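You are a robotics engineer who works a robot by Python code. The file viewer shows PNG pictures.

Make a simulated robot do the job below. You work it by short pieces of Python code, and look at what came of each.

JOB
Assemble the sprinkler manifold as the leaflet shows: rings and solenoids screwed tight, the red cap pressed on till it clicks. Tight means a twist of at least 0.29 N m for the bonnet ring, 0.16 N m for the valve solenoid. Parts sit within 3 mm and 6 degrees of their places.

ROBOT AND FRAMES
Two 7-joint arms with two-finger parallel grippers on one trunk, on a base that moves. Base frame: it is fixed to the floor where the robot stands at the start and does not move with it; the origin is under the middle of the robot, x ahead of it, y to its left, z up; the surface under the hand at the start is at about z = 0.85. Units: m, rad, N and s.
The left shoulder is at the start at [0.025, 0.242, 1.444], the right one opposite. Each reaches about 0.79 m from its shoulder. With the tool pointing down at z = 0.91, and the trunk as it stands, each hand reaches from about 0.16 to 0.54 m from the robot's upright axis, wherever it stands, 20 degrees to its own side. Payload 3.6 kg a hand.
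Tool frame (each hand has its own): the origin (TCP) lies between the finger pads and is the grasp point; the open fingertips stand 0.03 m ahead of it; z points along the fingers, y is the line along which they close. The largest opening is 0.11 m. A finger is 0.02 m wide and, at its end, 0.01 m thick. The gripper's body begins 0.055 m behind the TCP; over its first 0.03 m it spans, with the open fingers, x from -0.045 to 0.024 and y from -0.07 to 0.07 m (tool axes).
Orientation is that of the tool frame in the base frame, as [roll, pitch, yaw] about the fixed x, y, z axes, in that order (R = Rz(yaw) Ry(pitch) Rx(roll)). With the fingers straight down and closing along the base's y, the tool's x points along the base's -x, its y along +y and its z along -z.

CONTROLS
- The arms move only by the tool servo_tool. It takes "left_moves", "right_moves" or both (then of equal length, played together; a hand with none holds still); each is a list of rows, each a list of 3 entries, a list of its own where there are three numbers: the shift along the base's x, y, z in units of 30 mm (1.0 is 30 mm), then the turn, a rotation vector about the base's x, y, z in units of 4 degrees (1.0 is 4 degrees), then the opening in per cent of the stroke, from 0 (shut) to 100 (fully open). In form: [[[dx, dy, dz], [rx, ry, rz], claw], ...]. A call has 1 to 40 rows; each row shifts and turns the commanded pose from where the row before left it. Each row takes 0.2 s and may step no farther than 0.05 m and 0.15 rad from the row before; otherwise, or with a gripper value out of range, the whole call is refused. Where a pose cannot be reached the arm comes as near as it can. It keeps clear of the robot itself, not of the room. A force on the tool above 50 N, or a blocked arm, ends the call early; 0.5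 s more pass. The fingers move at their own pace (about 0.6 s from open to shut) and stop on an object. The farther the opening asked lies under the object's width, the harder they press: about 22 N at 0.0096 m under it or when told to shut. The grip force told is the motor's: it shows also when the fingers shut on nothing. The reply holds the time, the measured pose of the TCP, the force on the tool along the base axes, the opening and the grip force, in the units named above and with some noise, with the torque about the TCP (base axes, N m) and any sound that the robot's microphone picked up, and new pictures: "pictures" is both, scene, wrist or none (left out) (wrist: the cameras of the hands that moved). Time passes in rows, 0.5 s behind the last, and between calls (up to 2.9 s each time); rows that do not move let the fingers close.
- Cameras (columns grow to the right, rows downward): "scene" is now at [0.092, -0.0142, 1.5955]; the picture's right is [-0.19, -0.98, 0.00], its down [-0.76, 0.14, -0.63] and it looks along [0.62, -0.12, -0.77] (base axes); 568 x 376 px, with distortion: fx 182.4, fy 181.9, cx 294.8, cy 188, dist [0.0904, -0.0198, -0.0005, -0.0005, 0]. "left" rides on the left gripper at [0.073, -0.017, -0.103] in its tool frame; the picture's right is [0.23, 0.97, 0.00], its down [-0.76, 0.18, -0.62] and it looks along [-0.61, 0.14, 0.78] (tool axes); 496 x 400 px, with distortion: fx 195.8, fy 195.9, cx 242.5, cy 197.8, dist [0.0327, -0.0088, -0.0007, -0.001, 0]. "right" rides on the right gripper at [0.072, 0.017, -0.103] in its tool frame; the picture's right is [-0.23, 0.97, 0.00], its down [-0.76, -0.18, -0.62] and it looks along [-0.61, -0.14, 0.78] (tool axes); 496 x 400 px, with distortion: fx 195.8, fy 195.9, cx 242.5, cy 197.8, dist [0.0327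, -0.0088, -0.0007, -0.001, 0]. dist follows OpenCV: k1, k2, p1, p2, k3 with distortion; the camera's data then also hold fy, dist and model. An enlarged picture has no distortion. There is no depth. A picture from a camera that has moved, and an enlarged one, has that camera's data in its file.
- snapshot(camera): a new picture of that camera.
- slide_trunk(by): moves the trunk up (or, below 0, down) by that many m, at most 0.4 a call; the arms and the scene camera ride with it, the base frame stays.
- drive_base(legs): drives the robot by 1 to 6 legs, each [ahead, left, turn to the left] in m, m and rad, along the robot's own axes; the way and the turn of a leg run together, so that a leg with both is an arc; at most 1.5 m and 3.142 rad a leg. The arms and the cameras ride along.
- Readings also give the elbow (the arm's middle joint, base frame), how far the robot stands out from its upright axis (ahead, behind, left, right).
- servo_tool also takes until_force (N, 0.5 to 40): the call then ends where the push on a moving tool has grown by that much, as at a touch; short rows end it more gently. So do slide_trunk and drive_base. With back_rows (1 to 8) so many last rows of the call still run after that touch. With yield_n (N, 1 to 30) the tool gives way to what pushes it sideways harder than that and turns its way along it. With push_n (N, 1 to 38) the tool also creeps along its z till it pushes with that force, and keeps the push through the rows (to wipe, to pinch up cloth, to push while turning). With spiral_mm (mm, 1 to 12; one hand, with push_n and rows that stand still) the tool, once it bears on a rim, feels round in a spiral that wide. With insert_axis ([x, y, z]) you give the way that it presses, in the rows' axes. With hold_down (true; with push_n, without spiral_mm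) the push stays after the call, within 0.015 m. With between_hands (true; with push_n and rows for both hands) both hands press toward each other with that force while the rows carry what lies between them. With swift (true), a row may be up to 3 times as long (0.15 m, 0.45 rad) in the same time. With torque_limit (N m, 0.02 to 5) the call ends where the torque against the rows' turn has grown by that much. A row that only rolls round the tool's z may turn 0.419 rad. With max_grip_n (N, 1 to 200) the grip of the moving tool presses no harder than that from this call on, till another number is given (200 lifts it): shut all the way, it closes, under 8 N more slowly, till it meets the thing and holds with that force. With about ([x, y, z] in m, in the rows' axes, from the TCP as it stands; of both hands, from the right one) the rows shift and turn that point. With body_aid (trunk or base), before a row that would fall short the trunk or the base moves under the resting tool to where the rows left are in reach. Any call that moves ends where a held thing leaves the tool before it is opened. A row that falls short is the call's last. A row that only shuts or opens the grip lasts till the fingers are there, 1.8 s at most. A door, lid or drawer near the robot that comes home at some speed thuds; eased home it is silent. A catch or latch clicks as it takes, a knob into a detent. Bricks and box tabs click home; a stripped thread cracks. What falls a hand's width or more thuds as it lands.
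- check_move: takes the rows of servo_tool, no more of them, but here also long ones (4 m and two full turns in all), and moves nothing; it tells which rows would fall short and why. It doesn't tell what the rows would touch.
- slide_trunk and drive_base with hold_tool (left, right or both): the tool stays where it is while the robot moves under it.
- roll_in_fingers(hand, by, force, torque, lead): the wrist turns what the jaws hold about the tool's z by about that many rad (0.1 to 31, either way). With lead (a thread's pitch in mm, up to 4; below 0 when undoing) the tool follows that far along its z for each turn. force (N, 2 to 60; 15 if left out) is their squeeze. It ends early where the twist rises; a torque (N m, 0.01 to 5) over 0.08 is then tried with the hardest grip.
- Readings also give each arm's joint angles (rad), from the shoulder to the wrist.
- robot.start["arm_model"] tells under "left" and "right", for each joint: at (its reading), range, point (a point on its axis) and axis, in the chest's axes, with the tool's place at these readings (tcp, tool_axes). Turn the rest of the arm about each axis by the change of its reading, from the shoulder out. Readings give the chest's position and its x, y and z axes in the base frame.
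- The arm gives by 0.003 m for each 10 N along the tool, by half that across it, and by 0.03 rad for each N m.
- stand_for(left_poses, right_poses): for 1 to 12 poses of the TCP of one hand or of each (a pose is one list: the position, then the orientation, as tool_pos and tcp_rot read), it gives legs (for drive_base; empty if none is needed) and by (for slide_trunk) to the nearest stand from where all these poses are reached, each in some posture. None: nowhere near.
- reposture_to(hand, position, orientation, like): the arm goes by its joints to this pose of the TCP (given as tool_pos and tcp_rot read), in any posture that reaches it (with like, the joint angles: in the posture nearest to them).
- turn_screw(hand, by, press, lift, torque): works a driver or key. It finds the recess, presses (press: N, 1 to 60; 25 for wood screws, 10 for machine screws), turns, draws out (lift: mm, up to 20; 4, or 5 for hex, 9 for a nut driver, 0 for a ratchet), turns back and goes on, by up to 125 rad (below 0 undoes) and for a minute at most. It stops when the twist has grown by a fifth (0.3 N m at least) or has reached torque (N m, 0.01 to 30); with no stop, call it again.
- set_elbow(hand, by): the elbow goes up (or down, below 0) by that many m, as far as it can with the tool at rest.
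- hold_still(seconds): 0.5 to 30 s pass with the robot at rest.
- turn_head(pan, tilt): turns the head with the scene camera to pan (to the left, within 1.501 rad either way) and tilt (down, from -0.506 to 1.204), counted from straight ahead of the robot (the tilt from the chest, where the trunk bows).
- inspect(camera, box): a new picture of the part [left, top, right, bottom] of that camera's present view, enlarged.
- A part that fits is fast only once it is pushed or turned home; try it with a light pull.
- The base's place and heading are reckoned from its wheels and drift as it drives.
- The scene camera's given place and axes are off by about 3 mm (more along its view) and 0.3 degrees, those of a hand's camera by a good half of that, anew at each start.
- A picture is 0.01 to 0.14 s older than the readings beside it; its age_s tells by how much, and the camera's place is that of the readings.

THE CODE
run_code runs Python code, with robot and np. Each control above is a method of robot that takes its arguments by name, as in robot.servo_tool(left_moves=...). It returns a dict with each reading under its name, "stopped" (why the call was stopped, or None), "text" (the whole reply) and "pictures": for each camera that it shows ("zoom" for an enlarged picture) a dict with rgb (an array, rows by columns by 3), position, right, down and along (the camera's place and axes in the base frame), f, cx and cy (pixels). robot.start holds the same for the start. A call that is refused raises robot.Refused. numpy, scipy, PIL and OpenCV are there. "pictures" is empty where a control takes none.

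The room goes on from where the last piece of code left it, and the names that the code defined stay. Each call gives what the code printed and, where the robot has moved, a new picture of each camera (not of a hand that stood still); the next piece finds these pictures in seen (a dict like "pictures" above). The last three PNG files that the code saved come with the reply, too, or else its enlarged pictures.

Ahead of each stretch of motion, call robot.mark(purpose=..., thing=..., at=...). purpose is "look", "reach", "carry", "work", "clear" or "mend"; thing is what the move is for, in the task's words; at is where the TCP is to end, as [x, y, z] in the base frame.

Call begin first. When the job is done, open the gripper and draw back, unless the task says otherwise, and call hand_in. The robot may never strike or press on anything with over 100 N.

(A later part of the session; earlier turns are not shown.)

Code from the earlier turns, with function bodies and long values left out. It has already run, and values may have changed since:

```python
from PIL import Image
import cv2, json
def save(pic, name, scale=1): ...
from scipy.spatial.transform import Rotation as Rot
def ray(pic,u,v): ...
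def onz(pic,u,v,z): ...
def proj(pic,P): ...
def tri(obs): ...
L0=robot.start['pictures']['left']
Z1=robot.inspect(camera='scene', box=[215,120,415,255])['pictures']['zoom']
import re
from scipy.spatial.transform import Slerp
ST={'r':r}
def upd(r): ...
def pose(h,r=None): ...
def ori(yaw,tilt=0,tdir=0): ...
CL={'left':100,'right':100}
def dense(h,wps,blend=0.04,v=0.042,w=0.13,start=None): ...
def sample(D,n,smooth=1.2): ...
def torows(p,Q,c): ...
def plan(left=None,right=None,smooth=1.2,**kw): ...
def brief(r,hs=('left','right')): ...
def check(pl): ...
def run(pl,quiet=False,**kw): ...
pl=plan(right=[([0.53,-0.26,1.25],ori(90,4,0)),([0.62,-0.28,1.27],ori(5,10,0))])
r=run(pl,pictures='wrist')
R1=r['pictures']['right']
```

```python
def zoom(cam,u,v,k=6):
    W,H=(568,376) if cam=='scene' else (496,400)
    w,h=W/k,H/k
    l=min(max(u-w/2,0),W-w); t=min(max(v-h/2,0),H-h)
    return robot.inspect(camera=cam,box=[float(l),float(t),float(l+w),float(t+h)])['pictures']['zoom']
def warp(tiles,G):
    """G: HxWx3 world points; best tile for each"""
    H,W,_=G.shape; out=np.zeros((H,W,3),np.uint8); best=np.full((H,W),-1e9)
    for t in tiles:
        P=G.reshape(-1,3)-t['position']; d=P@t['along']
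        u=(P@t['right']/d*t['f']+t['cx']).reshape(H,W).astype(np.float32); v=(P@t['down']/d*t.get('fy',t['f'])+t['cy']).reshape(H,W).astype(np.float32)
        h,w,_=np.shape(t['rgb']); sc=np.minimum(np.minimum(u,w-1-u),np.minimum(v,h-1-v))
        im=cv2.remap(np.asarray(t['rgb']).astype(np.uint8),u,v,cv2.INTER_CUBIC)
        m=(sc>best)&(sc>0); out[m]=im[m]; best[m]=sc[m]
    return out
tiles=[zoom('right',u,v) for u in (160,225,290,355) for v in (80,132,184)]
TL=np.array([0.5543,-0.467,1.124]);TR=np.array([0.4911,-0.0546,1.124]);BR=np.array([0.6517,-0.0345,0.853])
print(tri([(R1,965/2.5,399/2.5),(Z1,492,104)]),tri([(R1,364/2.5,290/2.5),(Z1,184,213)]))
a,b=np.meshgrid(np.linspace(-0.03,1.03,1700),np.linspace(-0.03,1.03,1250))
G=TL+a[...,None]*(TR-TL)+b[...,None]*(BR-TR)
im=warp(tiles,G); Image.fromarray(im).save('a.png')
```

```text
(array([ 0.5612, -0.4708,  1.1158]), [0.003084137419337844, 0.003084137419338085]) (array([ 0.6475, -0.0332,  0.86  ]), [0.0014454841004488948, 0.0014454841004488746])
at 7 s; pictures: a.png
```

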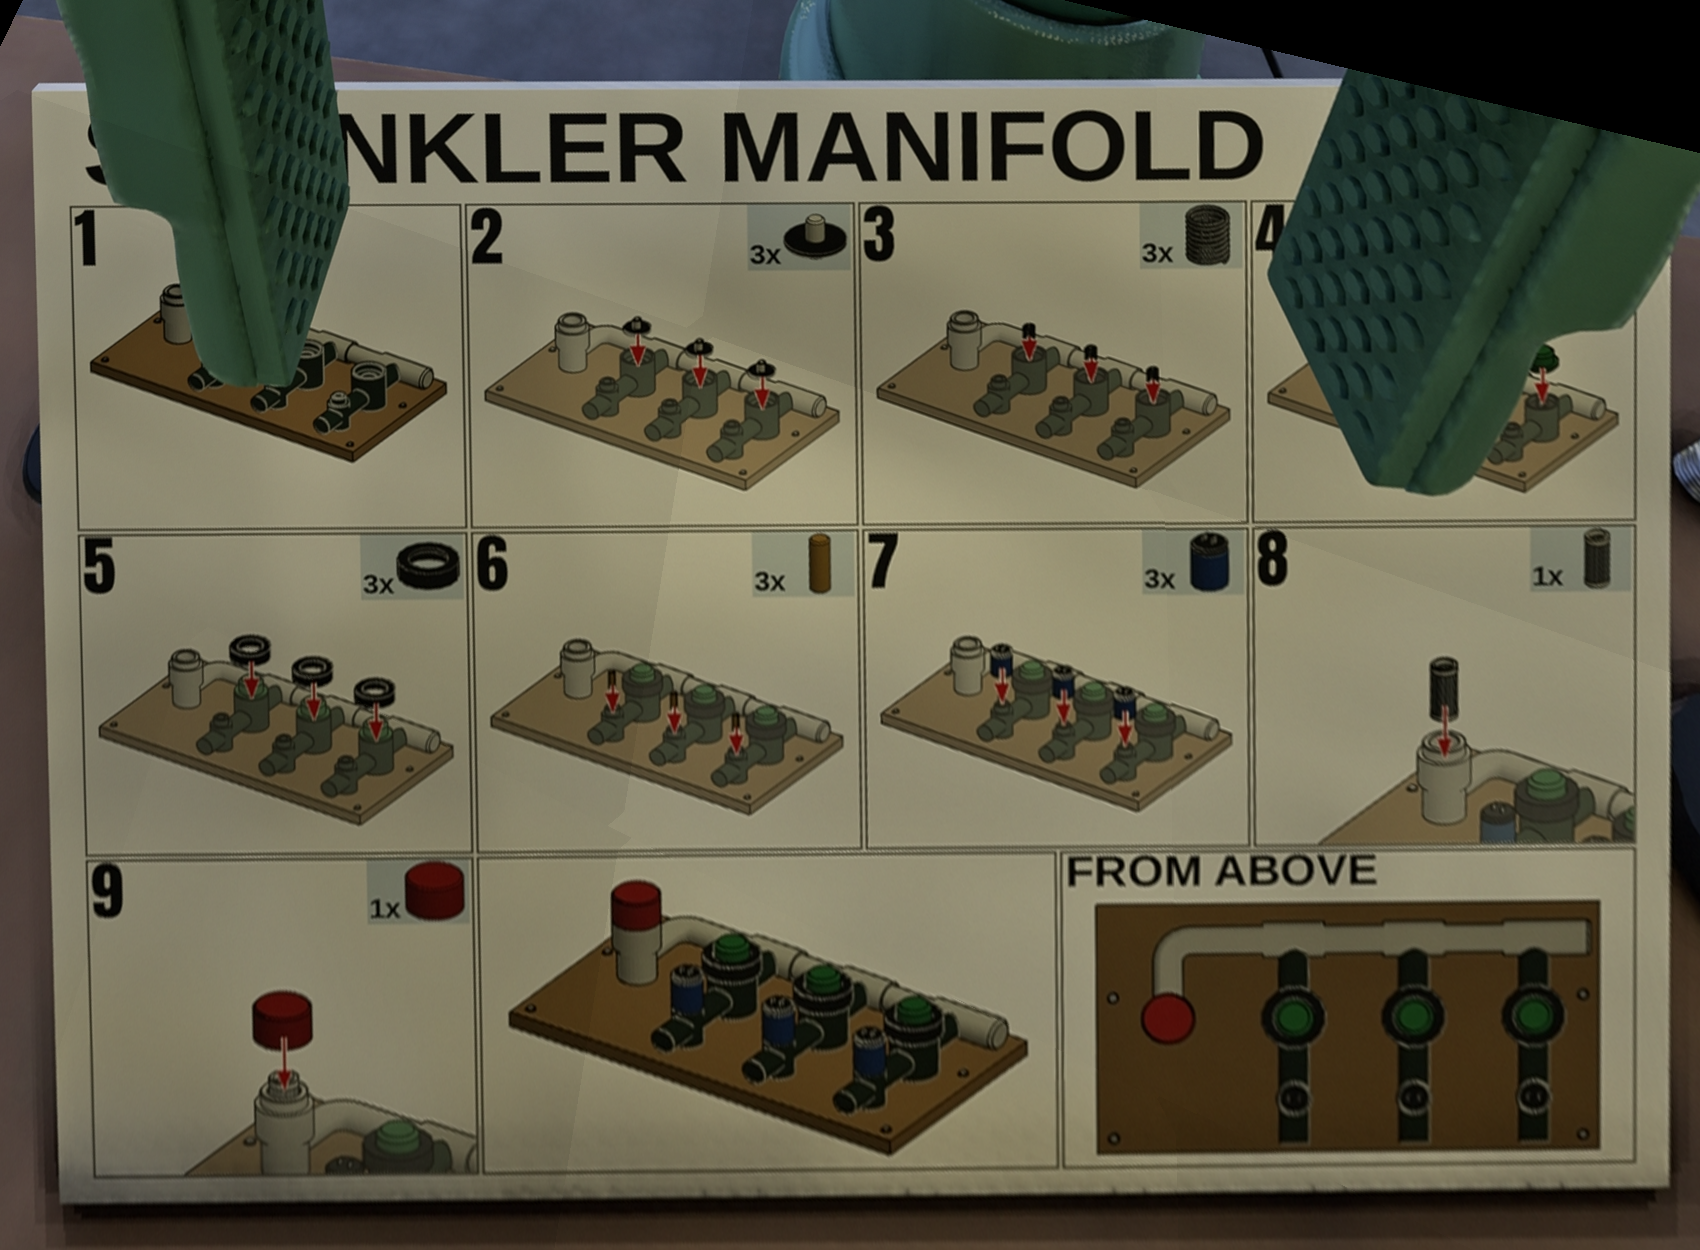

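```python
def sheet(pics,name,cols=3,sc=1.0):
    ims=[np.asarray(p['rgb'] if isinstance(p,dict) else p).astype(np.uint8) for p in pics]
    h=max(i.shape[0] for i in ims); w=max(i.shape[1] for i in ims)
    rows=int(np.ceil(len(ims)/cols)); out=np.zeros((rows*h,cols*w,3),np.uint8)
    for k,i in enumerate(ims): out[(k//cols)*h:(k//cols)*h+i.shape[0],(k%cols)*w:(k%cols)*w+i.shape[1]]=i
    im=Image.fromarray(out)
    if sc!=1: im=im.resize((int(im.width*sc),int(im.height*sc)),Image.LANCZOS)
    im.save(name)
def gam(p,g=0.65):
    return (255*(np.asarray(p['rgb'] if isinstance(p,dict) else p)/255.)**g).astype(np.uint8)
ZR=[zoom('right',u,v) for u,v in [(50,30),(145,33),(105,80),(65,122),(115,165),(240,20)]]
sheet([gam(z) for z in ZR],'a.png')
ZL=[zoom('left',u,v) for u,v in [(175,90),(235,105),(228,180),(170,190),(170,140),(20,220)]]
sheet([gam(z) for z in ZL],'b.png')
print([ (z['f'],z['cx'],z['cy']) for z in ZR+ZL])
```

```text
[(1192.6, 1381.5, 1165.0), (1194.1, 826.6, 1173.4), (1180.9, 1056.0, 889.8), (1177.9, 1287.3, 641.4), (1170.8, 996.7, 390.8), (1193.5, 262.1, 1177.7), (1179.4, 648.0, 835.9), (1181.8, 292.6, 750.8), (1162.3, 333.3, 302.0), (1162.3, 674.1, 242.8), (1166.5, 674.7, 537.9), (1183.8, 1430.9, 65.1)]
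at 7 s; pictures: a.png, b.png
```

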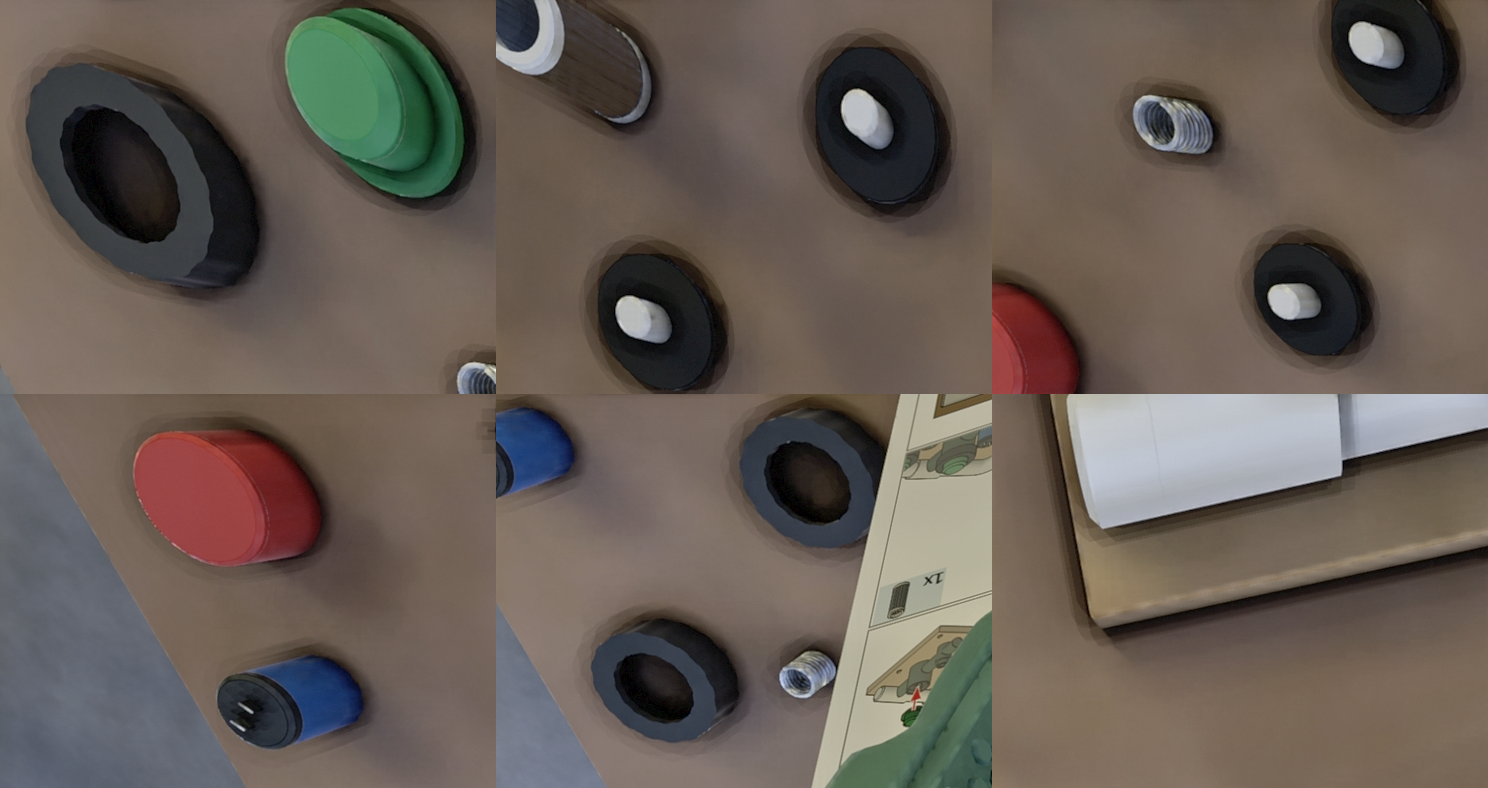

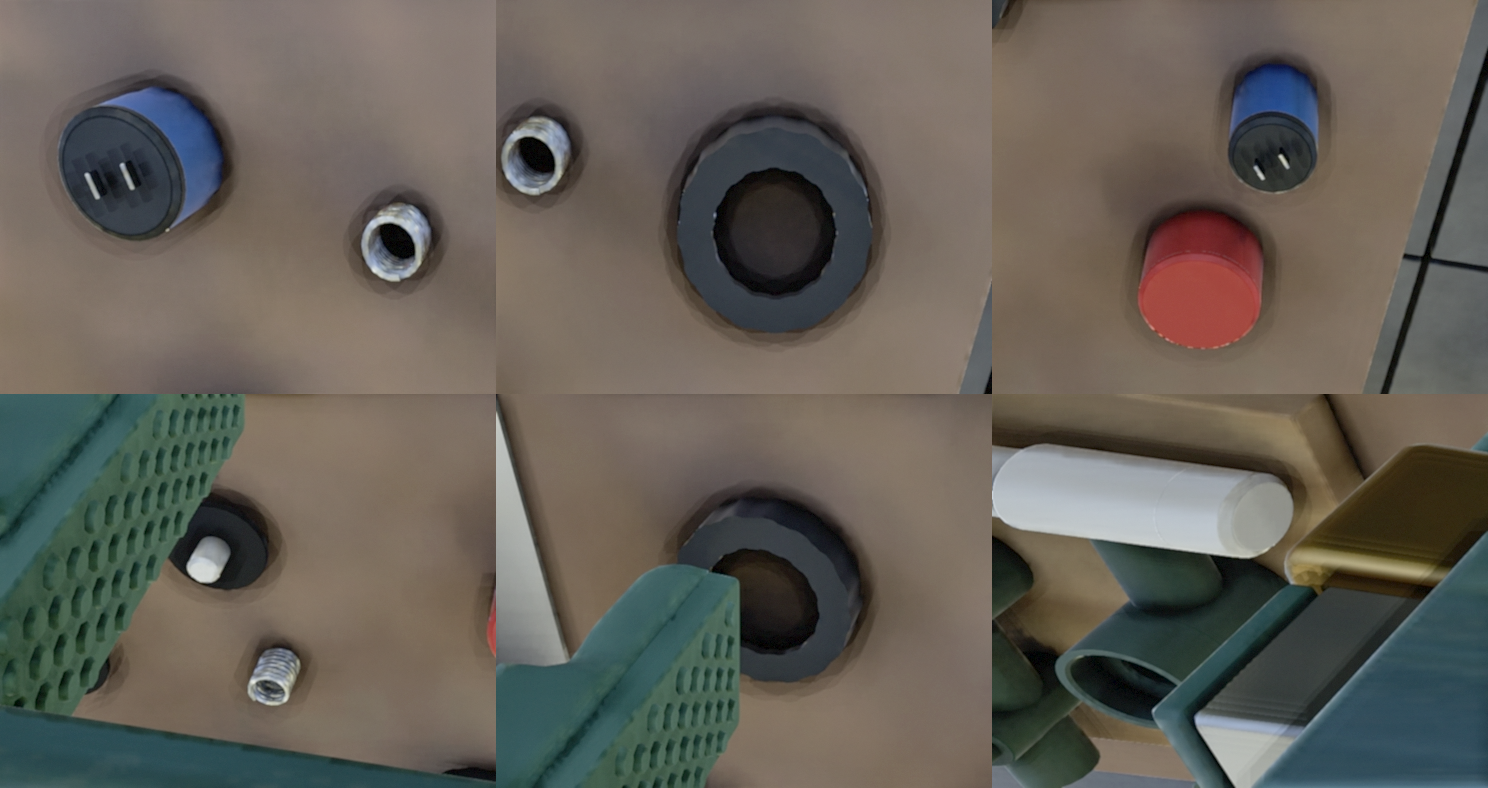

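```python
from scipy.optimize import minimize, least_squares
from scipy.ndimage import map_coordinates, gaussian_filter
def pj(t,P):
    P=np.atleast_2d(P)-t['position']
    if t.get('dist') is not None: return proj(t,P+t['position'])
    d=P@t['along']; return np.stack([P@t['right']/d*t['f']+t['cx'],P@t['down']/d*t.get('fy',t['f'])+t['cy']],1)
def circ(c,r,n=120,a0=0,a1=2*np.pi):
    a=np.linspace(a0,a1,n,endpoint=False); return np.array(c,float)+r*np.stack([np.cos(a),np.sin(a),0*a],1)
def draw(t,circles,g=0.65,sc=1,crop=None,dots=True):
    im=np.ascontiguousarray(gam(t,g))
    if sc!=1: im=cv2.resize(im,None,fx=sc,fy=sc,interpolation=cv2.INTER_CUBIC)
    cols=[(255,0,0),(0,255,0),(255,255,0),(0,255,255),(255,0,255)]
    for k,(c,r) in enumerate(circles):
        uv=(pj(t,circ(c,r,48))+0.5)*sc-0.5
        for u,v in uv:
            if abs(u)<1e4 and abs(v)<1e4: cv2.circle(im,(int(round(u*8)),int(round(v*8))),8,cols[k%5],-1,cv2.LINE_AA,3)
    if crop is not None:
        u,v=(pj(t,crop[0])[0]*sc).astype(int); s=crop[1]
        im=np.pad(im,((s,s),(s,s),(0,0)))[max(v,0):v+2*s,max(u,0):u+2*s]
    return im
T={}
T['ring']=tri([(ZR[4],158,293),(ZL[1],279,232)])
T['red']=tri([(ZR[3],200,106),(ZL[2],208,299)])
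T['sol']=tri([(ZR[3],252,318),(ZL[2],280,157)])
T['spr']=tri([(ZR[4],305,286),(ZL[0],394,246)])
T['spr2']=tri([(ZR[2],165,122),(ZL[3],270,293)])
T['stem']=tri([(ZR[2],290,301),(ZL[3],204,174)])
for k,v in T.items(): print(k,v)
def wid(t,a,b,z): return np.linalg.norm(onz(t,*a,z)-onz(t,*b,z))
print('ring od,id',wid(ZL[1],(183,232),(375,232),T['ring'][0][2]),wid(ZL[1],(218,232),(340,232),T['ring'][0][2]))
print('red',wid(ZL[2],(147,296),(270,296),T['red'][0][2]))
print('sol',wid(ZL[2],(236,155),(326,155),T['sol'][0][2]))
print('spr',wid(ZL[0],(362,246),(427,246),T['spr'][0][2]),wid(ZL[0],(374,246),(416,246),T['spr'][0][2]))
print('stem',wid(ZR[2],(292,283),(292,320),T['stem'][0][2]),'disc',wid(ZR[2],(305,243),(328,353),0.854))
print('disc centre', [onz(ZR[2],316,298,z) for z in (0.85,0.855,0.86)])
```

```text
ring (array([0.4977, 0.1635, 0.8647]), [0.0006340109274680457, 0.0006340109274680734])
red (array([0.6955, 0.1615, 0.8755]), [0.0013037456450698214, 0.0013037456450697247])
sol (array([0.6152, 0.1755, 0.8885]), [0.0011759002803592563, 0.001175900280359364])
spr (array([0.4931, 0.0892, 0.8652]), [0.001722462678886248, 0.0017224626788861553])
spr2 (array([0.7597, 0.0489, 0.8656]), [0.0017121160126381822, 0.0017121160126382323])
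stem (array([0.696 , 0.0243, 0.8724]), [0.0015914343284409405, 0.0015914343284409945])
ring od,id 0.058802661667290194 0.03736419125587937
red 0.05004923433706907
sol 0.032235890743836176
spr 0.019224236561137708 0.012421817282144343
stem 0.013671124293198571 disc 0.040143062549970264
disc centre [array([0.6954, 0.0255, 0.85  ]), array([0.6952, 0.0226, 0.855 ]), array([0.695 , 0.0196, 0.86  ])]
at 7 s; pictures: none, as the robot has not moved
```

```python
zz=zoom('right',218,205,4); save({'rgb':gam(zz)},'a.png',2)
for z in (0.1,0.3,0.5,0.7): print(z,onz(R1,185,212,z),onz(R1,251,198,z),onz(R1,215,216,z))
AM=robot.start['arm_model']
def fk(h,q,r=None):
    r=r or ST['r']; m=AM[h]
    R=np.eye(3); t=np.zeros(3); pts=[]
    for i in range(7):
        p=np.array(m['point'][i]); a=np.array(m['axis'][i]); a=a/np.linalg.norm(a)
        pts.append(R@p+t)
        Ri=Rot.from_rotvec(a*(q[i]-m['at'][i])).as_matrix()
        t=R@(p-Ri@p)+t; R=R@Ri
    tcp=R@np.array(m['tcp'])+t; Rt=R@np.array(m['tool_axes']).T
    C=np.array(r['chest axes']).T; c=np.array(r['chest position'])
    return C@tcp+c, C@Rt, np.array(pts)@C.T+c
p,Rt,pts=fk('right',ST['r']['right_joint angles']); print(p,Rt,pts)
print(ST['r']['text'])
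```

```text
0.1 [-0.09    0.2988  0.1   ] [-0.0288 -0.2274  0.1   ] [-0.1551  0.0731  0.1   ]
0.3 [0.0287 0.207  0.3   ] [ 0.0803 -0.2373  0.3   ] [-0.0263  0.0164  0.3   ]
0.5 [0.1474 0.1151 0.5   ] [ 0.1895 -0.2471  0.5   ] [ 0.1026 -0.0403  0.5   ]
0.7 [0.2661 0.0233 0.7   ] [ 0.2987 -0.257   0.7   ] [ 0.2314 -0.0969  0.7   ]
[ 0.6184 -0.2804  1.2707] [[ 0.9808  0.0878  0.1738]
 [ 0.0892 -0.996  -0.0002]
 [ 0.1731  0.0157 -0.9848]] [[ 0.0245 -0.1742  1.4466]
 [ 0.0245 -0.2422  1.4466]
 [ 0.1062 -0.2869  1.4375]
 [ 0.3112 -0.3666  1.4236]
 [ 0.4071 -0.3565  1.43  ]
 [ 0.5854 -0.2803  1.4578]
 [ 0.5949 -0.2803  1.4036]]
clock: 7.5
left_tool_pos: [0.47, 0.162, 1.1425]
left_tcp_rot: [3.14, 0.0, -3.14]
left_force: [0.1, 0.8, 0.2]
left_moment: [0.04, -0.02, -0.01]
left_grip_width: 0.1101
left_gripper_force: 0.1
left_joint angles: [0.714, 0.25, -0.565, 1.571, 1.796, -2.754, 1.815]
left_elbow: [0.2387, 0.3047, 1.2257]
right_tool_pos: [0.6196, -0.281, 1.2686]
right_tcp_rot: [3.126, -0.175, 0.092]
right_force: [-1.0, -0.3, 0.0]
right_moment: [0.02, 0.01, 0.03]
right_grip_width: 0.1098
right_gripper_force: 0.0
right_joint angles: [1.473, 0.497, -1.265, 0.932, -2.473, 1.885, -0.293]
right_elbow: [0.3107, -0.3674, 1.424]
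right joints allow a turn about the tool's z of: [3.316, -2.793]
trunk travel left (down, up): [-0.558, 0.205]
robot x, y, heading: [-0.0017, -0.0022, -0.003]
stands out: [0.699, 0.273, 0.375, 0.437]
chest position: [0.0051, -0.0006, 1.4466]
chest axes: [[0.9999, 0.0, -0.0134], [0.0, 1.0, 0.0001], [0.0134, -0.0001, 0.9999]]
head pan, tilt: [1.349, 0.75]
at 7 s; pictures: a.png
```

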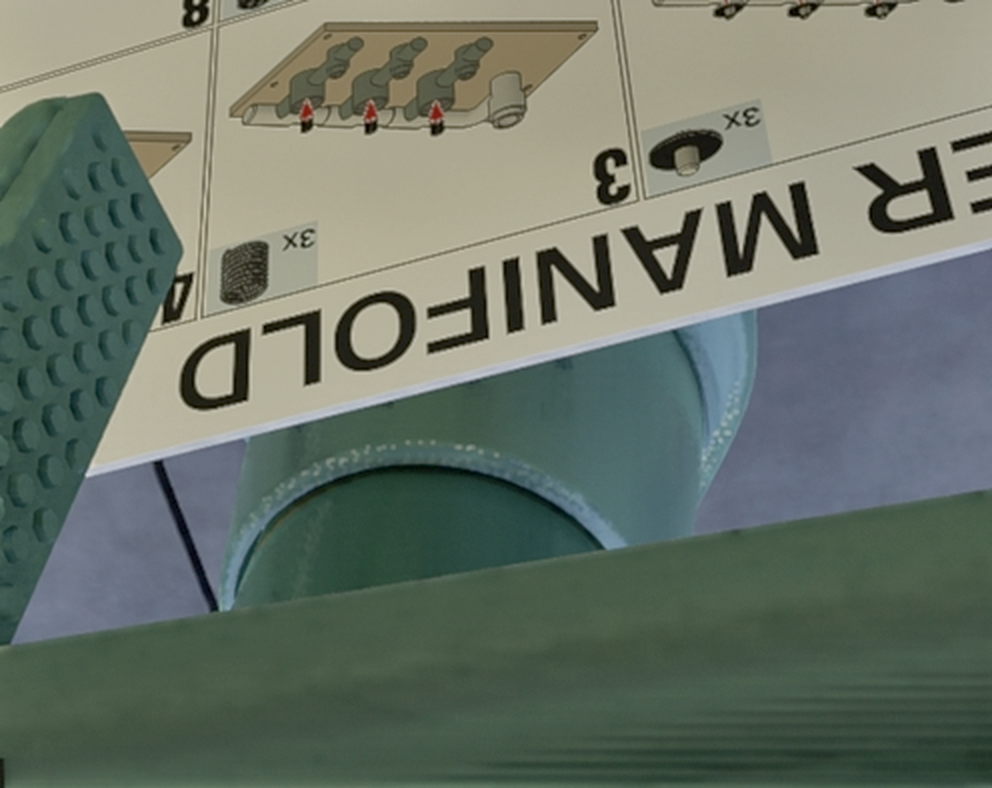

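```python
robot.mark(purpose='reach', thing='spring and valve solenoid beside the leaflet', at=[0.59,-0.39,1.21])
r=upd(robot.turn_head(pan=0.0,tilt=0.9))
S2=r['pictures']['scene']
ZS2=[zoom('scene',*pj(S2,P)[0]) for P in ([0.585,-0.523,0.87],[0.485,-0.523,0.86])]
r=upd(robot.slide_trunk(by=0.07)); brief(r)
r=upd(robot.drive_base(legs=[[0.0,-0.15,0],[0.12,-0.42,0]])); brief(r)
S3=r['pictures']['scene']; save(S3,'a.png',2)
```

```text
STOPPED the arm was blocked (no touch is felt); the commanded pose is now the measured one
left [0.465  0.1556 1.1464] yaw 179.8 z [-0.01   0.001 -1.   ] F [0.2, 0.1, -0.6] M [0.03, -0.02, 0.01] w 0.1101 gf 0.1 
   q [0.782, 0.332, -0.714, 1.576, 1.801, -2.574, 1.777] elb [0.251, 0.3234, 1.2477]
right [ 0.6187 -0.2804  1.2771] yaw 5.4 z [ 0.177  0.001 -0.984] F [-0.3, -0.4, -0.8] M [0.02, -0.02, 0.05] w 0.1098 gf 0.1 
   q [1.513, 0.499, -1.344, 0.923, -2.393, 1.847, -0.272] elb [0.3121, -0.367, 1.4361]
t 10.3 base [-0.0017, -0.0021, -0.003] chest [0.0026, -0.0009, 1.4489] out [0.699, 0.273, 0.4, 0.436] ['the left forearm leant on something, up to 51 N', 'stops so far: 1', 'stopped: the arm was blocked (no touch is felt); the commanded pose is now the measured one']
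left [ 0.5895 -0.4209  1.146 ] yaw 179.7 z [-0.012 -0.001 -1.   ] F [-0.2, 0.1, 0.3] M [0.02, 0.02, 0.02] w 0.1101 gf 0.0 
   q [0.78, 0.332, -0.714, 1.576, 1.801, -2.574, 1.777] elb [0.3743, -0.2499, 1.2512]
right [ 0.743  -0.8559  1.2753] yaw 5.2 z [ 0.173  0.    -0.985] F [-0.3, -0.6, 0.3] M [0.01, 0.06, 0.03] w 0.1098 gf 0.1 
   q [1.513, 0.499, -1.342, 0.923, -2.393, 1.847, -0.272] elb [0.4319, -0.9446, 1.4345]
t 14.5 base [0.1204, -0.5741, -0.001] chest [0.1272, -0.5753, 1.4481] out [0.701, 0.286, 0.4, 0.436] ['the left forearm leant on something, up to 6 N', 'stops so far: 1']
at 15 s; pictures: scene, right, left, a.png
```

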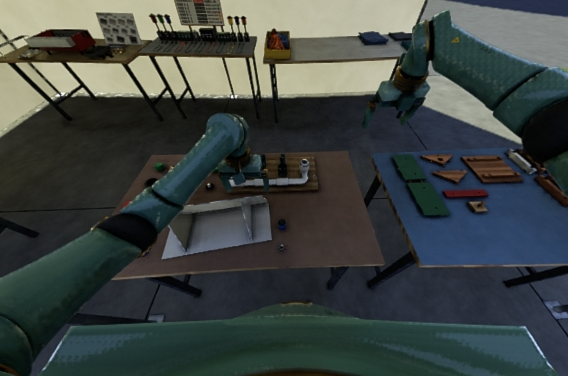

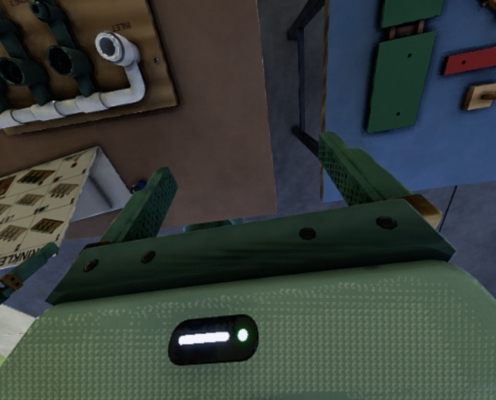

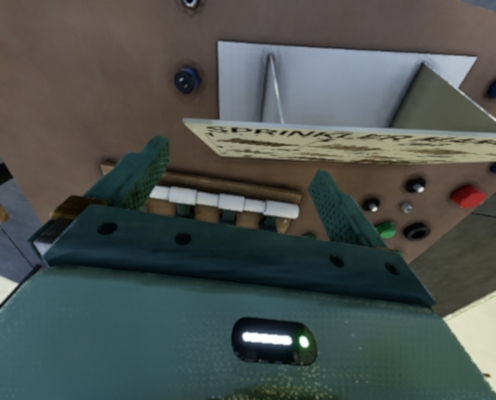

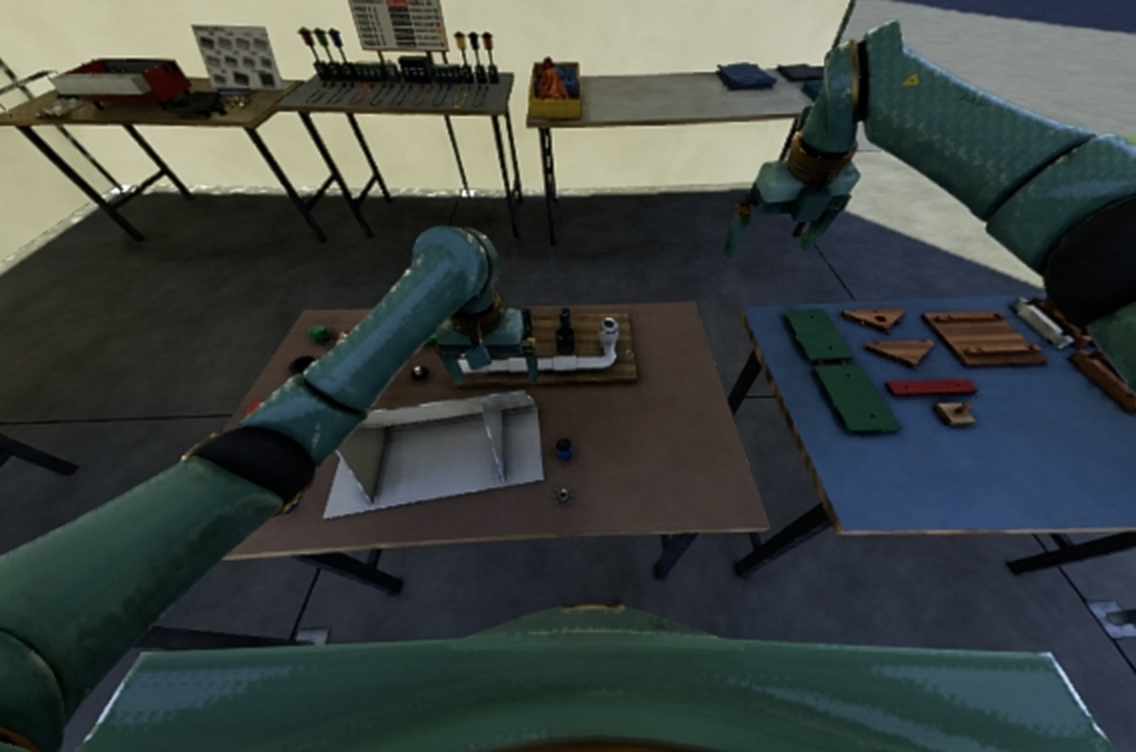

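```python
L3=r['pictures']['left'];R3=r['pictures']['right']
print('stand corners now',onz(S3,543/2,480/2,0.85),onz(S3,324/2,517/2,0.85))
print('before',onz(Z1,446,235,0.85),onz(Z1,218,308,0.85))
print('L now',onz(L3,218,41,0.85),onz(L3,476,56,0.85),' L before',onz(L0,110,47,0.85))
Pso=[0.585,-0.523,0.87];Psp=[0.485,-0.523,0.86]
A=[zoom('scene',*pj(S3,Pso)[0]),zoom('scene',*pj(S3,Psp)[0]),zoom('left',186,80),zoom('left',190,10),zoom('right',140,180)]
sheet([gam(a) for a in A+ZS2],'a.png')
B=[zoom('right',u,v) for u,v in [(118,50),(62,60),(50,15),(10,70)]]
sheet([gam(b,0.5) for b in B],'b.png',cols=2,sc=1.5)
```

```text
Traceback (most recent call last):
  File "code15", line 2, in <module>
    L3=r['pictures']['left'];R3=r['pictures']['right']
       ~~~~~~~~~~~~~^^^^^^^^
KeyError: 'left'
at 15 s; pictures: none, as the robot has not moved
```

```python
L3=seen['left'];R3=seen['right']
print('stand corners now',onz(S3,543/2,480/2,0.85),onz(S3,324/2,517/2,0.85))
print('before',onz(Z1,446,235,0.85),onz(Z1,218,308,0.85))
print('L now',onz(L3,218,41,0.85),onz(L3,476,56,0.85),' L before',onz(L0,110,47,0.85))
Pso=[0.585,-0.523,0.87];Psp=[0.485,-0.523,0.86]
A=[zoom('scene',*pj(S3,Pso)[0]),zoom('scene',*pj(S3,Psp)[0]),zoom('left',186,80),zoom('left',190,10),zoom('right',140,180)]
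sheet([gam(a) for a in A+ZS2],'a.png')
B=[zoom('right',u,v) for u,v in [(118,50),(62,60),(50,15),(10,70)]]
sheet([gam(b,0.5) for b in B],'b.png',cols=2,sc=1.5)
```

```text
stand corners now [ 0.5247 -0.4783  0.85  ] [ 0.4602 -0.0642  0.85  ]
before [ 0.5214 -0.4788  0.85  ] [ 0.4585 -0.0633  0.85  ]
L now [ 0.5249 -0.4743  0.85  ] [ 0.4531 -0.0591  0.85  ]  L before [ 0.4582 -0.056   0.85  ]
at 15 s; pictures: a.png, b.png
```

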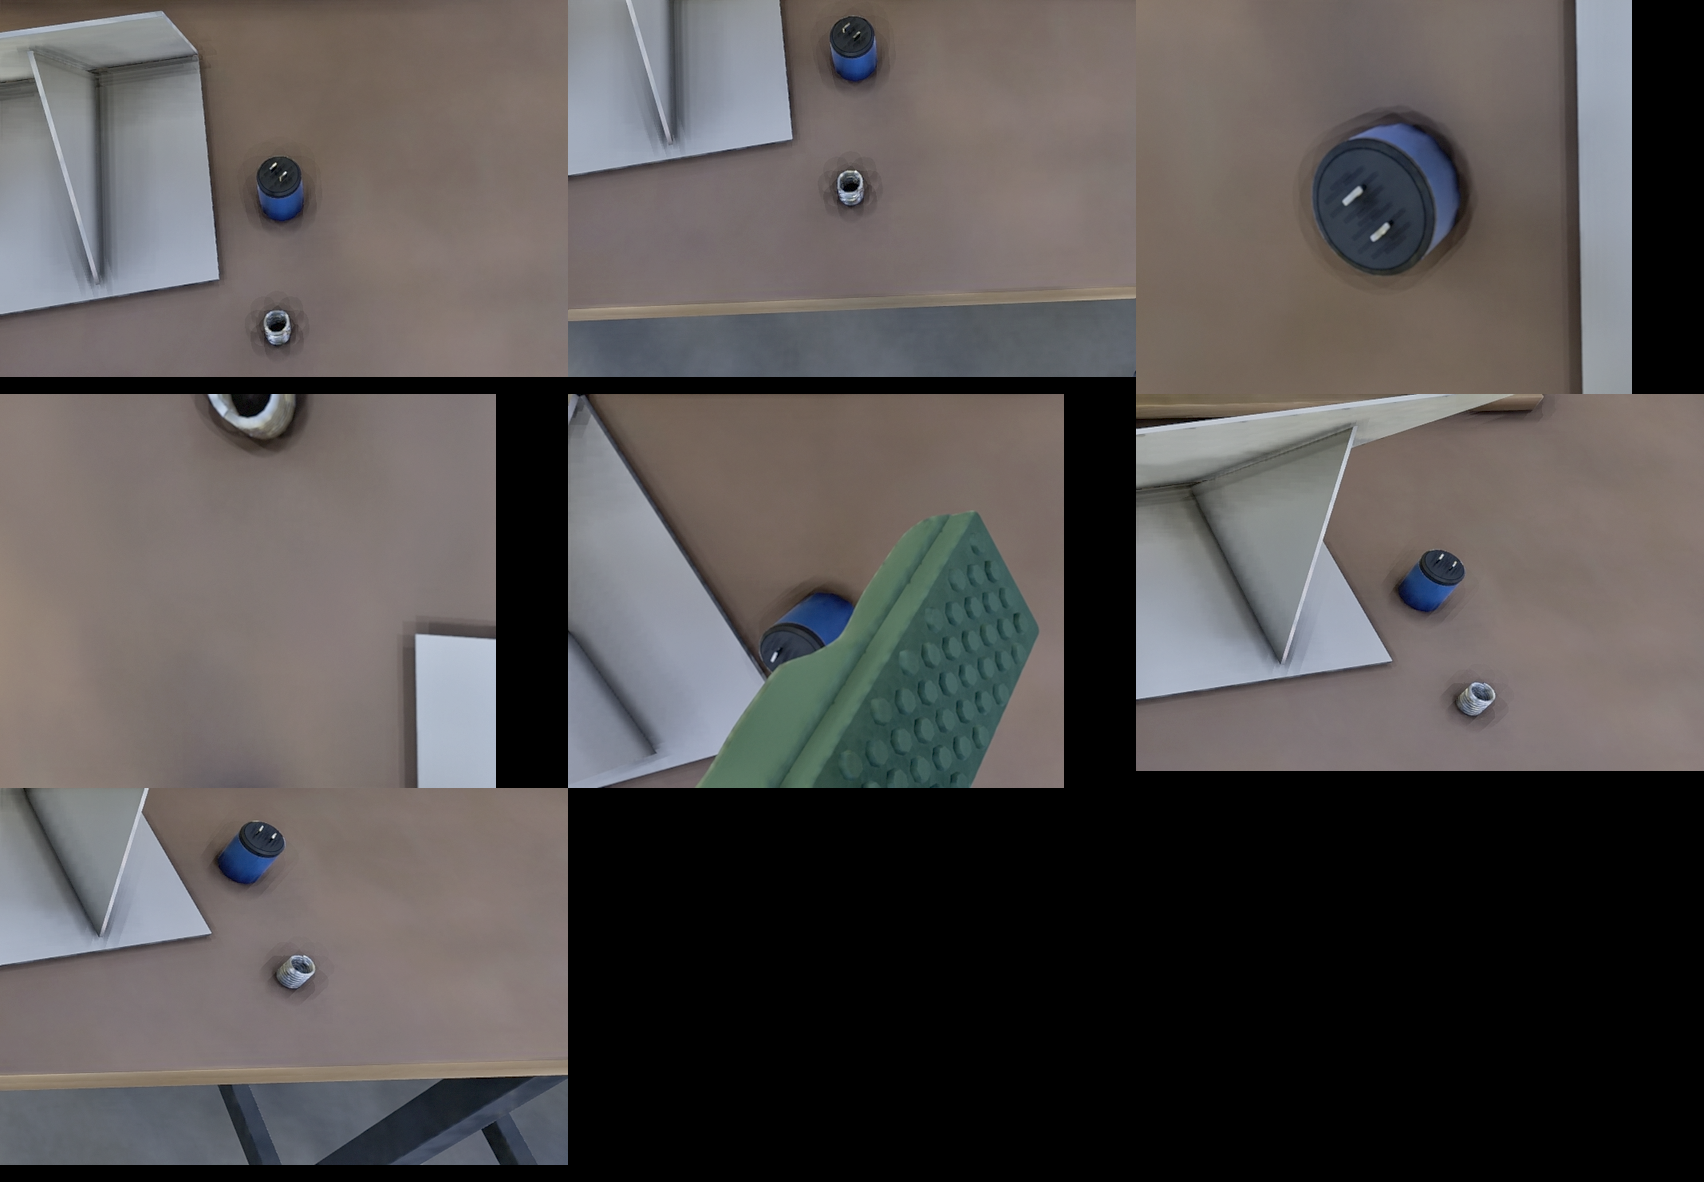

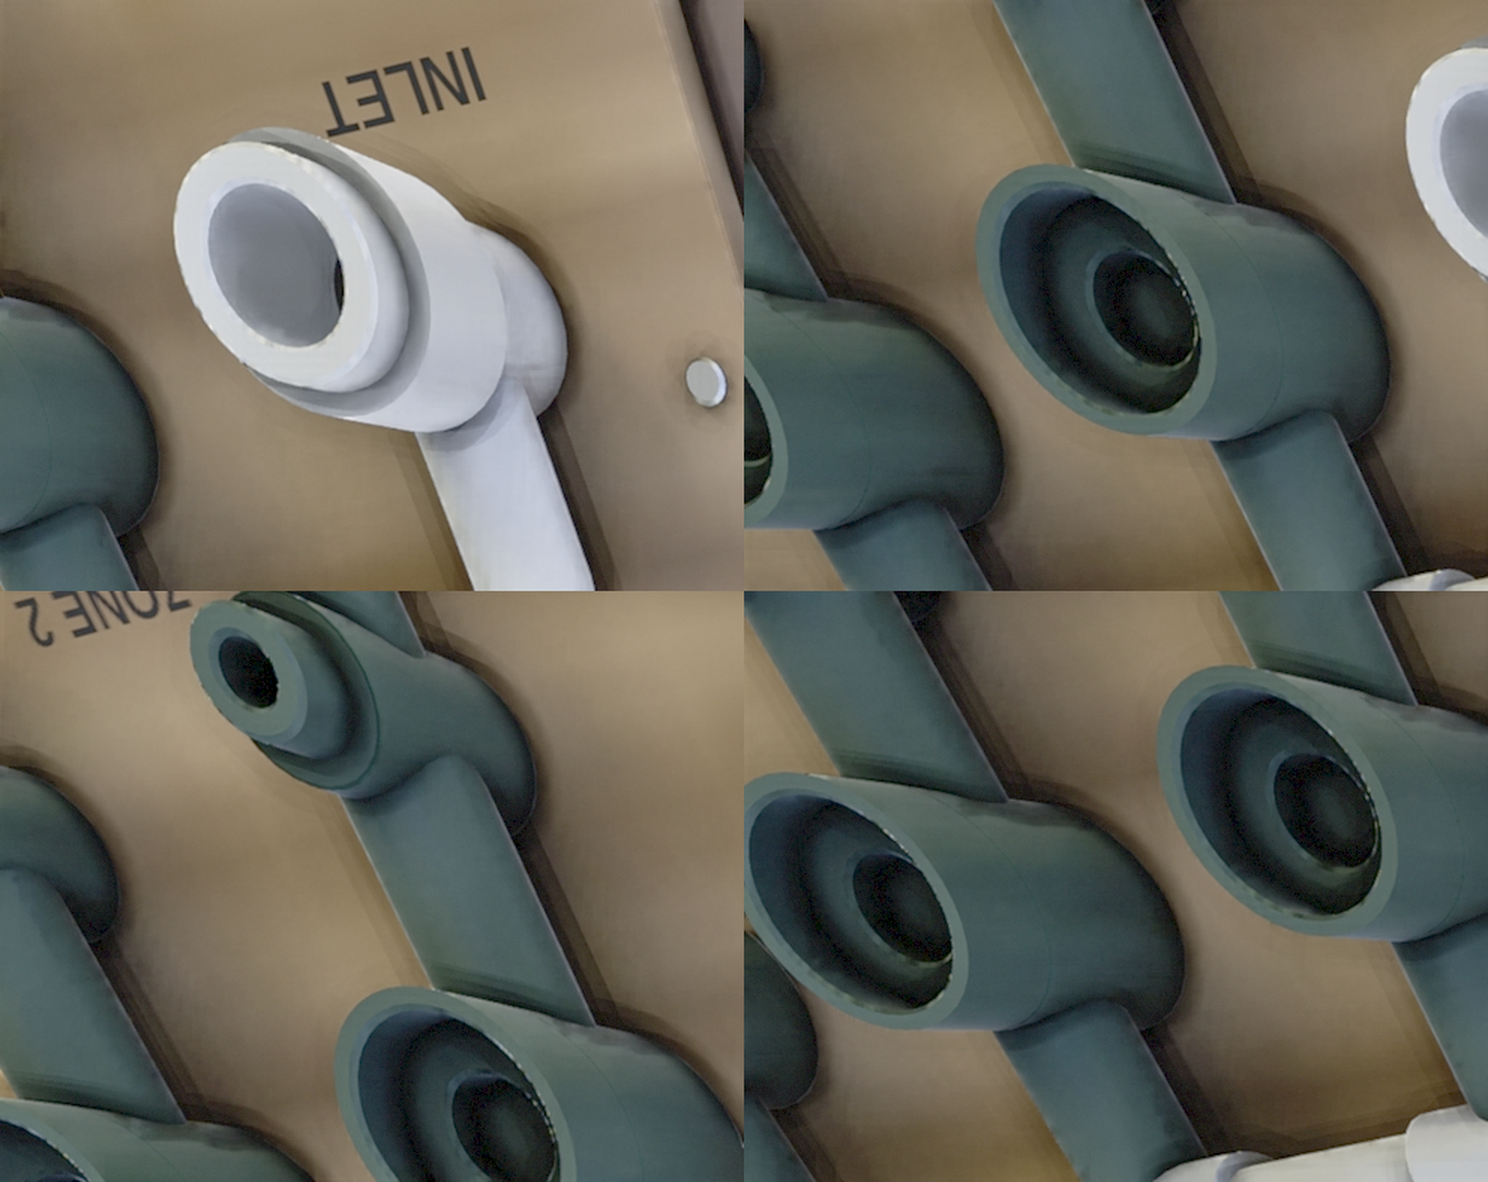

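```python
def prep(t,s=1.0):
    key='_g%.1f'%s
    if key not in t:
        im=(np.asarray(t['rgb'])/255.)**0.5
        t[key]=[(gaussian_filter(im[...,c],s,order=(0,1)),gaussian_filter(im[...,c],s,order=(1,0))) for c in range(3)]
    return t[key]
def edge(t,c,r,arc=None,s=1.2,n=120):
    """mean gradient across a horizontal circle; arc: 'near'/'far' half as seen from the camera, or (a0,a1) deg relative to the camera's azimuth"""
    az=np.arctan2(*(t['position'][:2]-np.array(c[:2]))[::-1])
    if arc is None: a0,a1=0,2*np.pi
    elif arc=='near': a0,a1=az-1.35,az+1.35
    elif arc=='far': a0,a1=az+np.pi-1.35,az+np.pi+1.35
    else: a0,a1=az+np.radians(arc[0]),az+np.radians(arc[1])
    uv=pj(t,circ(c,r,n,a0,a1)); tg=np.gradient(uv,axis=0); nr=np.stack([tg[:,1],-tg[:,0]],1); nr/=np.linalg.norm(nr,axis=1)[:,None]+1e-9
    g=0
    for gx,gy in prep(t,s):
        g=g+(map_coordinates(gx,uv[:,::-1].T,order=1,cval=0)*nr[:,0]+map_coordinates(gy,uv[:,::-1].T,order=1,cval=0)*nr[:,1])**2
    return np.mean(g**0.25)
def fit(items,x0,steps,ss=(2.5,1.2)):
    """items(x)-> list of (pic,centre,r,arc)"""
    x=np.array(x0,float); st=np.array(steps,float)
    for s in ss:
        f=lambda y:-sum(edge(t,c,r,a,s) for t,c,r,a in items(x+y*st))
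        o=minimize(f,np.zeros(len(x)),method='Nelder-Mead',options=dict(initial_simplex=np.vstack([np.zeros(len(x)),np.eye(len(x))*s/2.5]),xatol=0.01,fatol=1e-6,maxiter=3000))
        x=x+o.x*st
    return x,-o.fun
outs=[]
def cyl(t,u,v,ztop,r,h,name):
    c=onz(t,u,v,ztop)
    x,sc=fit(lambda x:[(t,[x[0],x[1],ztop],x[2],None),(t,[x[0],x[1],ztop-x[3]],x[2],'near')],[c[0],c[1],r,h],[.001,.001,.0005,.002])
    print(name,x,sc); outs.append(draw(t,[([x[0],x[1],ztop],x[2]),([x[0],x[1],ztop-x[3]],x[2])],sc=2,crop=([x[0],x[1],ztop-x[3]/2],250))); return x
cyl(ZR[2],165,122,.8655,.0095,.02,'spring')
cyl(ZL[3],270,293,.8655,.0095,.02,'spring')
cyl(ZR[4],158,285,.8647,.0295,.02,'ring')
cyl(ZR[0],120,172,.8647,.0295,.02,'ring')
cyl(ZR[3],200,106,.8745,.025,.03,'red')
cyl(ZR[3],260,316,.8875,.016,.042,'sol')
cyl(A[2],237,205,.8875,.016,.042,'sol3 left')
cyl(A[0],279,176,.8875,.016,.042,'sol3 scene')
cyl(A[1],282,183,.8655,.0095,.02,'spr3 scene')
sheet(outs,'a.png')
```

```text
spring [0.7584 0.0479 0.0085 0.0229] 0.5418554942371793
spring [0.7652 0.0492 0.0075 0.0219] 0.7220944246401149
ring [0.4965 0.1636 0.0294 0.0196] 0.5083578296153656
ring [0.8352 0.1432 0.0294 0.0197] 0.4444628087396003
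red [0.6946 0.1617 0.0247 0.0364] 0.41334380273946425
sol [0.6145 0.1715 0.0165 0.0373] 0.5055904882989931
sol3 left [ 0.5865 -0.5159  0.0161  0.0345] 0.5460592632138652
sol3 scene [ 0.5866 -0.521   0.0162  0.0385] 0.5553951586212708
spr3 scene [ 0.4907 -0.5214  0.0077  0.0252] 0.8036376341624843
at 15 s; pictures: a.png
```

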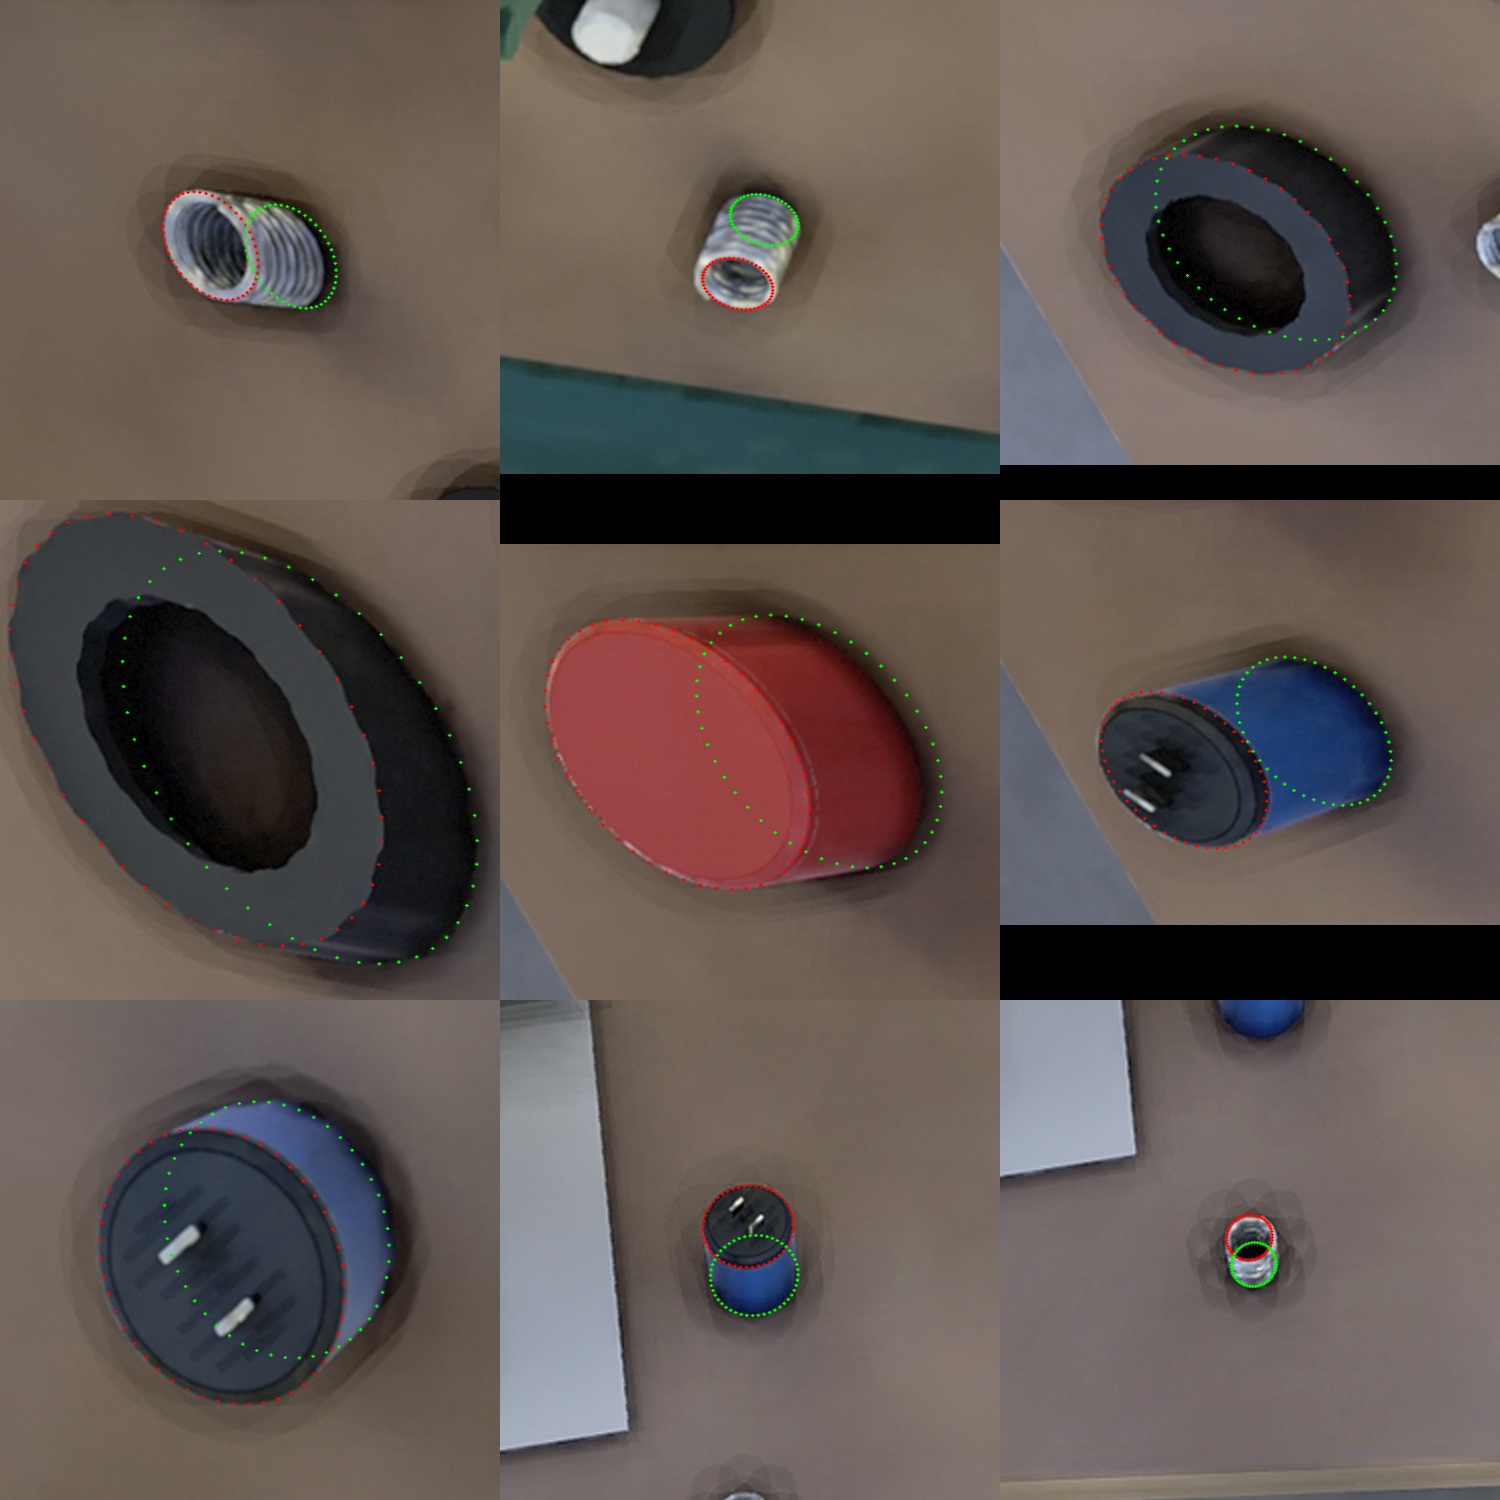

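```python
class Halt(Exception): pass
def must(r):
    upd(r)
    if r.get('stopped') or 'leant' in r['text']:
        brief(r); raise Halt(r.get('stopped'))
    return r
def go(left=None,right=None,quiet=False,smooth=1.2,v=0.042,w=0.13,**kw):
    pl=plan(left=left,right=right,smooth=smooth,v=v,w=w)
    t=robot.check_move(**{k:x[:40] for k,x in pl.items()})['text']
    if 'short' in t: raise Halt(t)
    r=run(pl,quiet=quiet,**kw)
    if 'until_force' in kw or 'torque_limit' in kw: return r
    return must(r)
robot.mark(purpose='reach', thing='spring and valve solenoid beside the leaflet', at=[0.48,-0.525,1.0])
r=go(left=[([0.589,-0.422,1.20],),([0.50,-0.49,1.215],ori(195)),([0.475,-0.527,1.16],ori(200))],
     right=[([0.60,-0.76,1.20],ori(-90,15,90))])
r=must(robot.slide_trunk(by=-0.16)); brief(r)
```

```text
left [ 0.4763 -0.5262  1.1581] yaw -160.3 z [-0.003  0.005 -1.   ] F [-0.2, -0.1, 0.4] M [0.02, -0.01, 0.01] w 0.1101 gf 0.0 
   q [1.005, 0.353, -1.265, 1.911, 1.915, -2.29, 2.595] elb [0.4069, -0.2502, 1.2941]
right [ 0.5979 -0.7591  1.2005] yaw -90.0 z [-0.002  0.255 -0.967] F [0.0, 0.3, 0.1] M [-0.02, 0.01, 0.01] w 0.1098 gf 0.0 
   q [1.021, 0.644, -0.949, 1.623, -2.498, 2.016, 1.709] elb [0.3799, -0.9868, 1.3238]
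t 18.0 base [0.1203, -0.5738, -0.001] chest [0.1271, -0.5747, 1.45] out [0.546, 0.286, 0.386, 0.489] ["left joints allow a turn about the tool's z of: [5.76, -0.524]", "right joints allow a turn about the tool's z of: [1.396, -4.887]", 'stops so far: 1']
left [ 0.473  -0.5268  1.0017] yaw -160.3 z [-0.001  0.003 -1.   ] F [0.2, 0.3, -0.1] M [-0.01, -0.04, 0.01] w 0.1101 gf 0.1 
   q [1.566, 0.375, -1.815, 1.998, 1.876, -1.623, 2.484] elb [0.4655, -0.245, 1.2581]
right [ 0.599  -0.7602  1.0422] yaw -90.0 z [-0.002  0.255 -0.967] F [0.1, 0.6, 0.1] M [-0.02, -0.01, 0.0] w 0.1098 gf 0.1 
   q [1.152, 0.737, -1.089, 1.721, -2.344, 1.888, 1.841] elb [0.3929, -1.0086, 1.1822]
t 20.5 base [0.1203, -0.5738, -0.001] chest [0.1475, -0.5759, 1.289] out [0.546, 0.286, 0.392, 0.509] ['stops so far: 1']
at 20 s; pictures: scene, right, left
```

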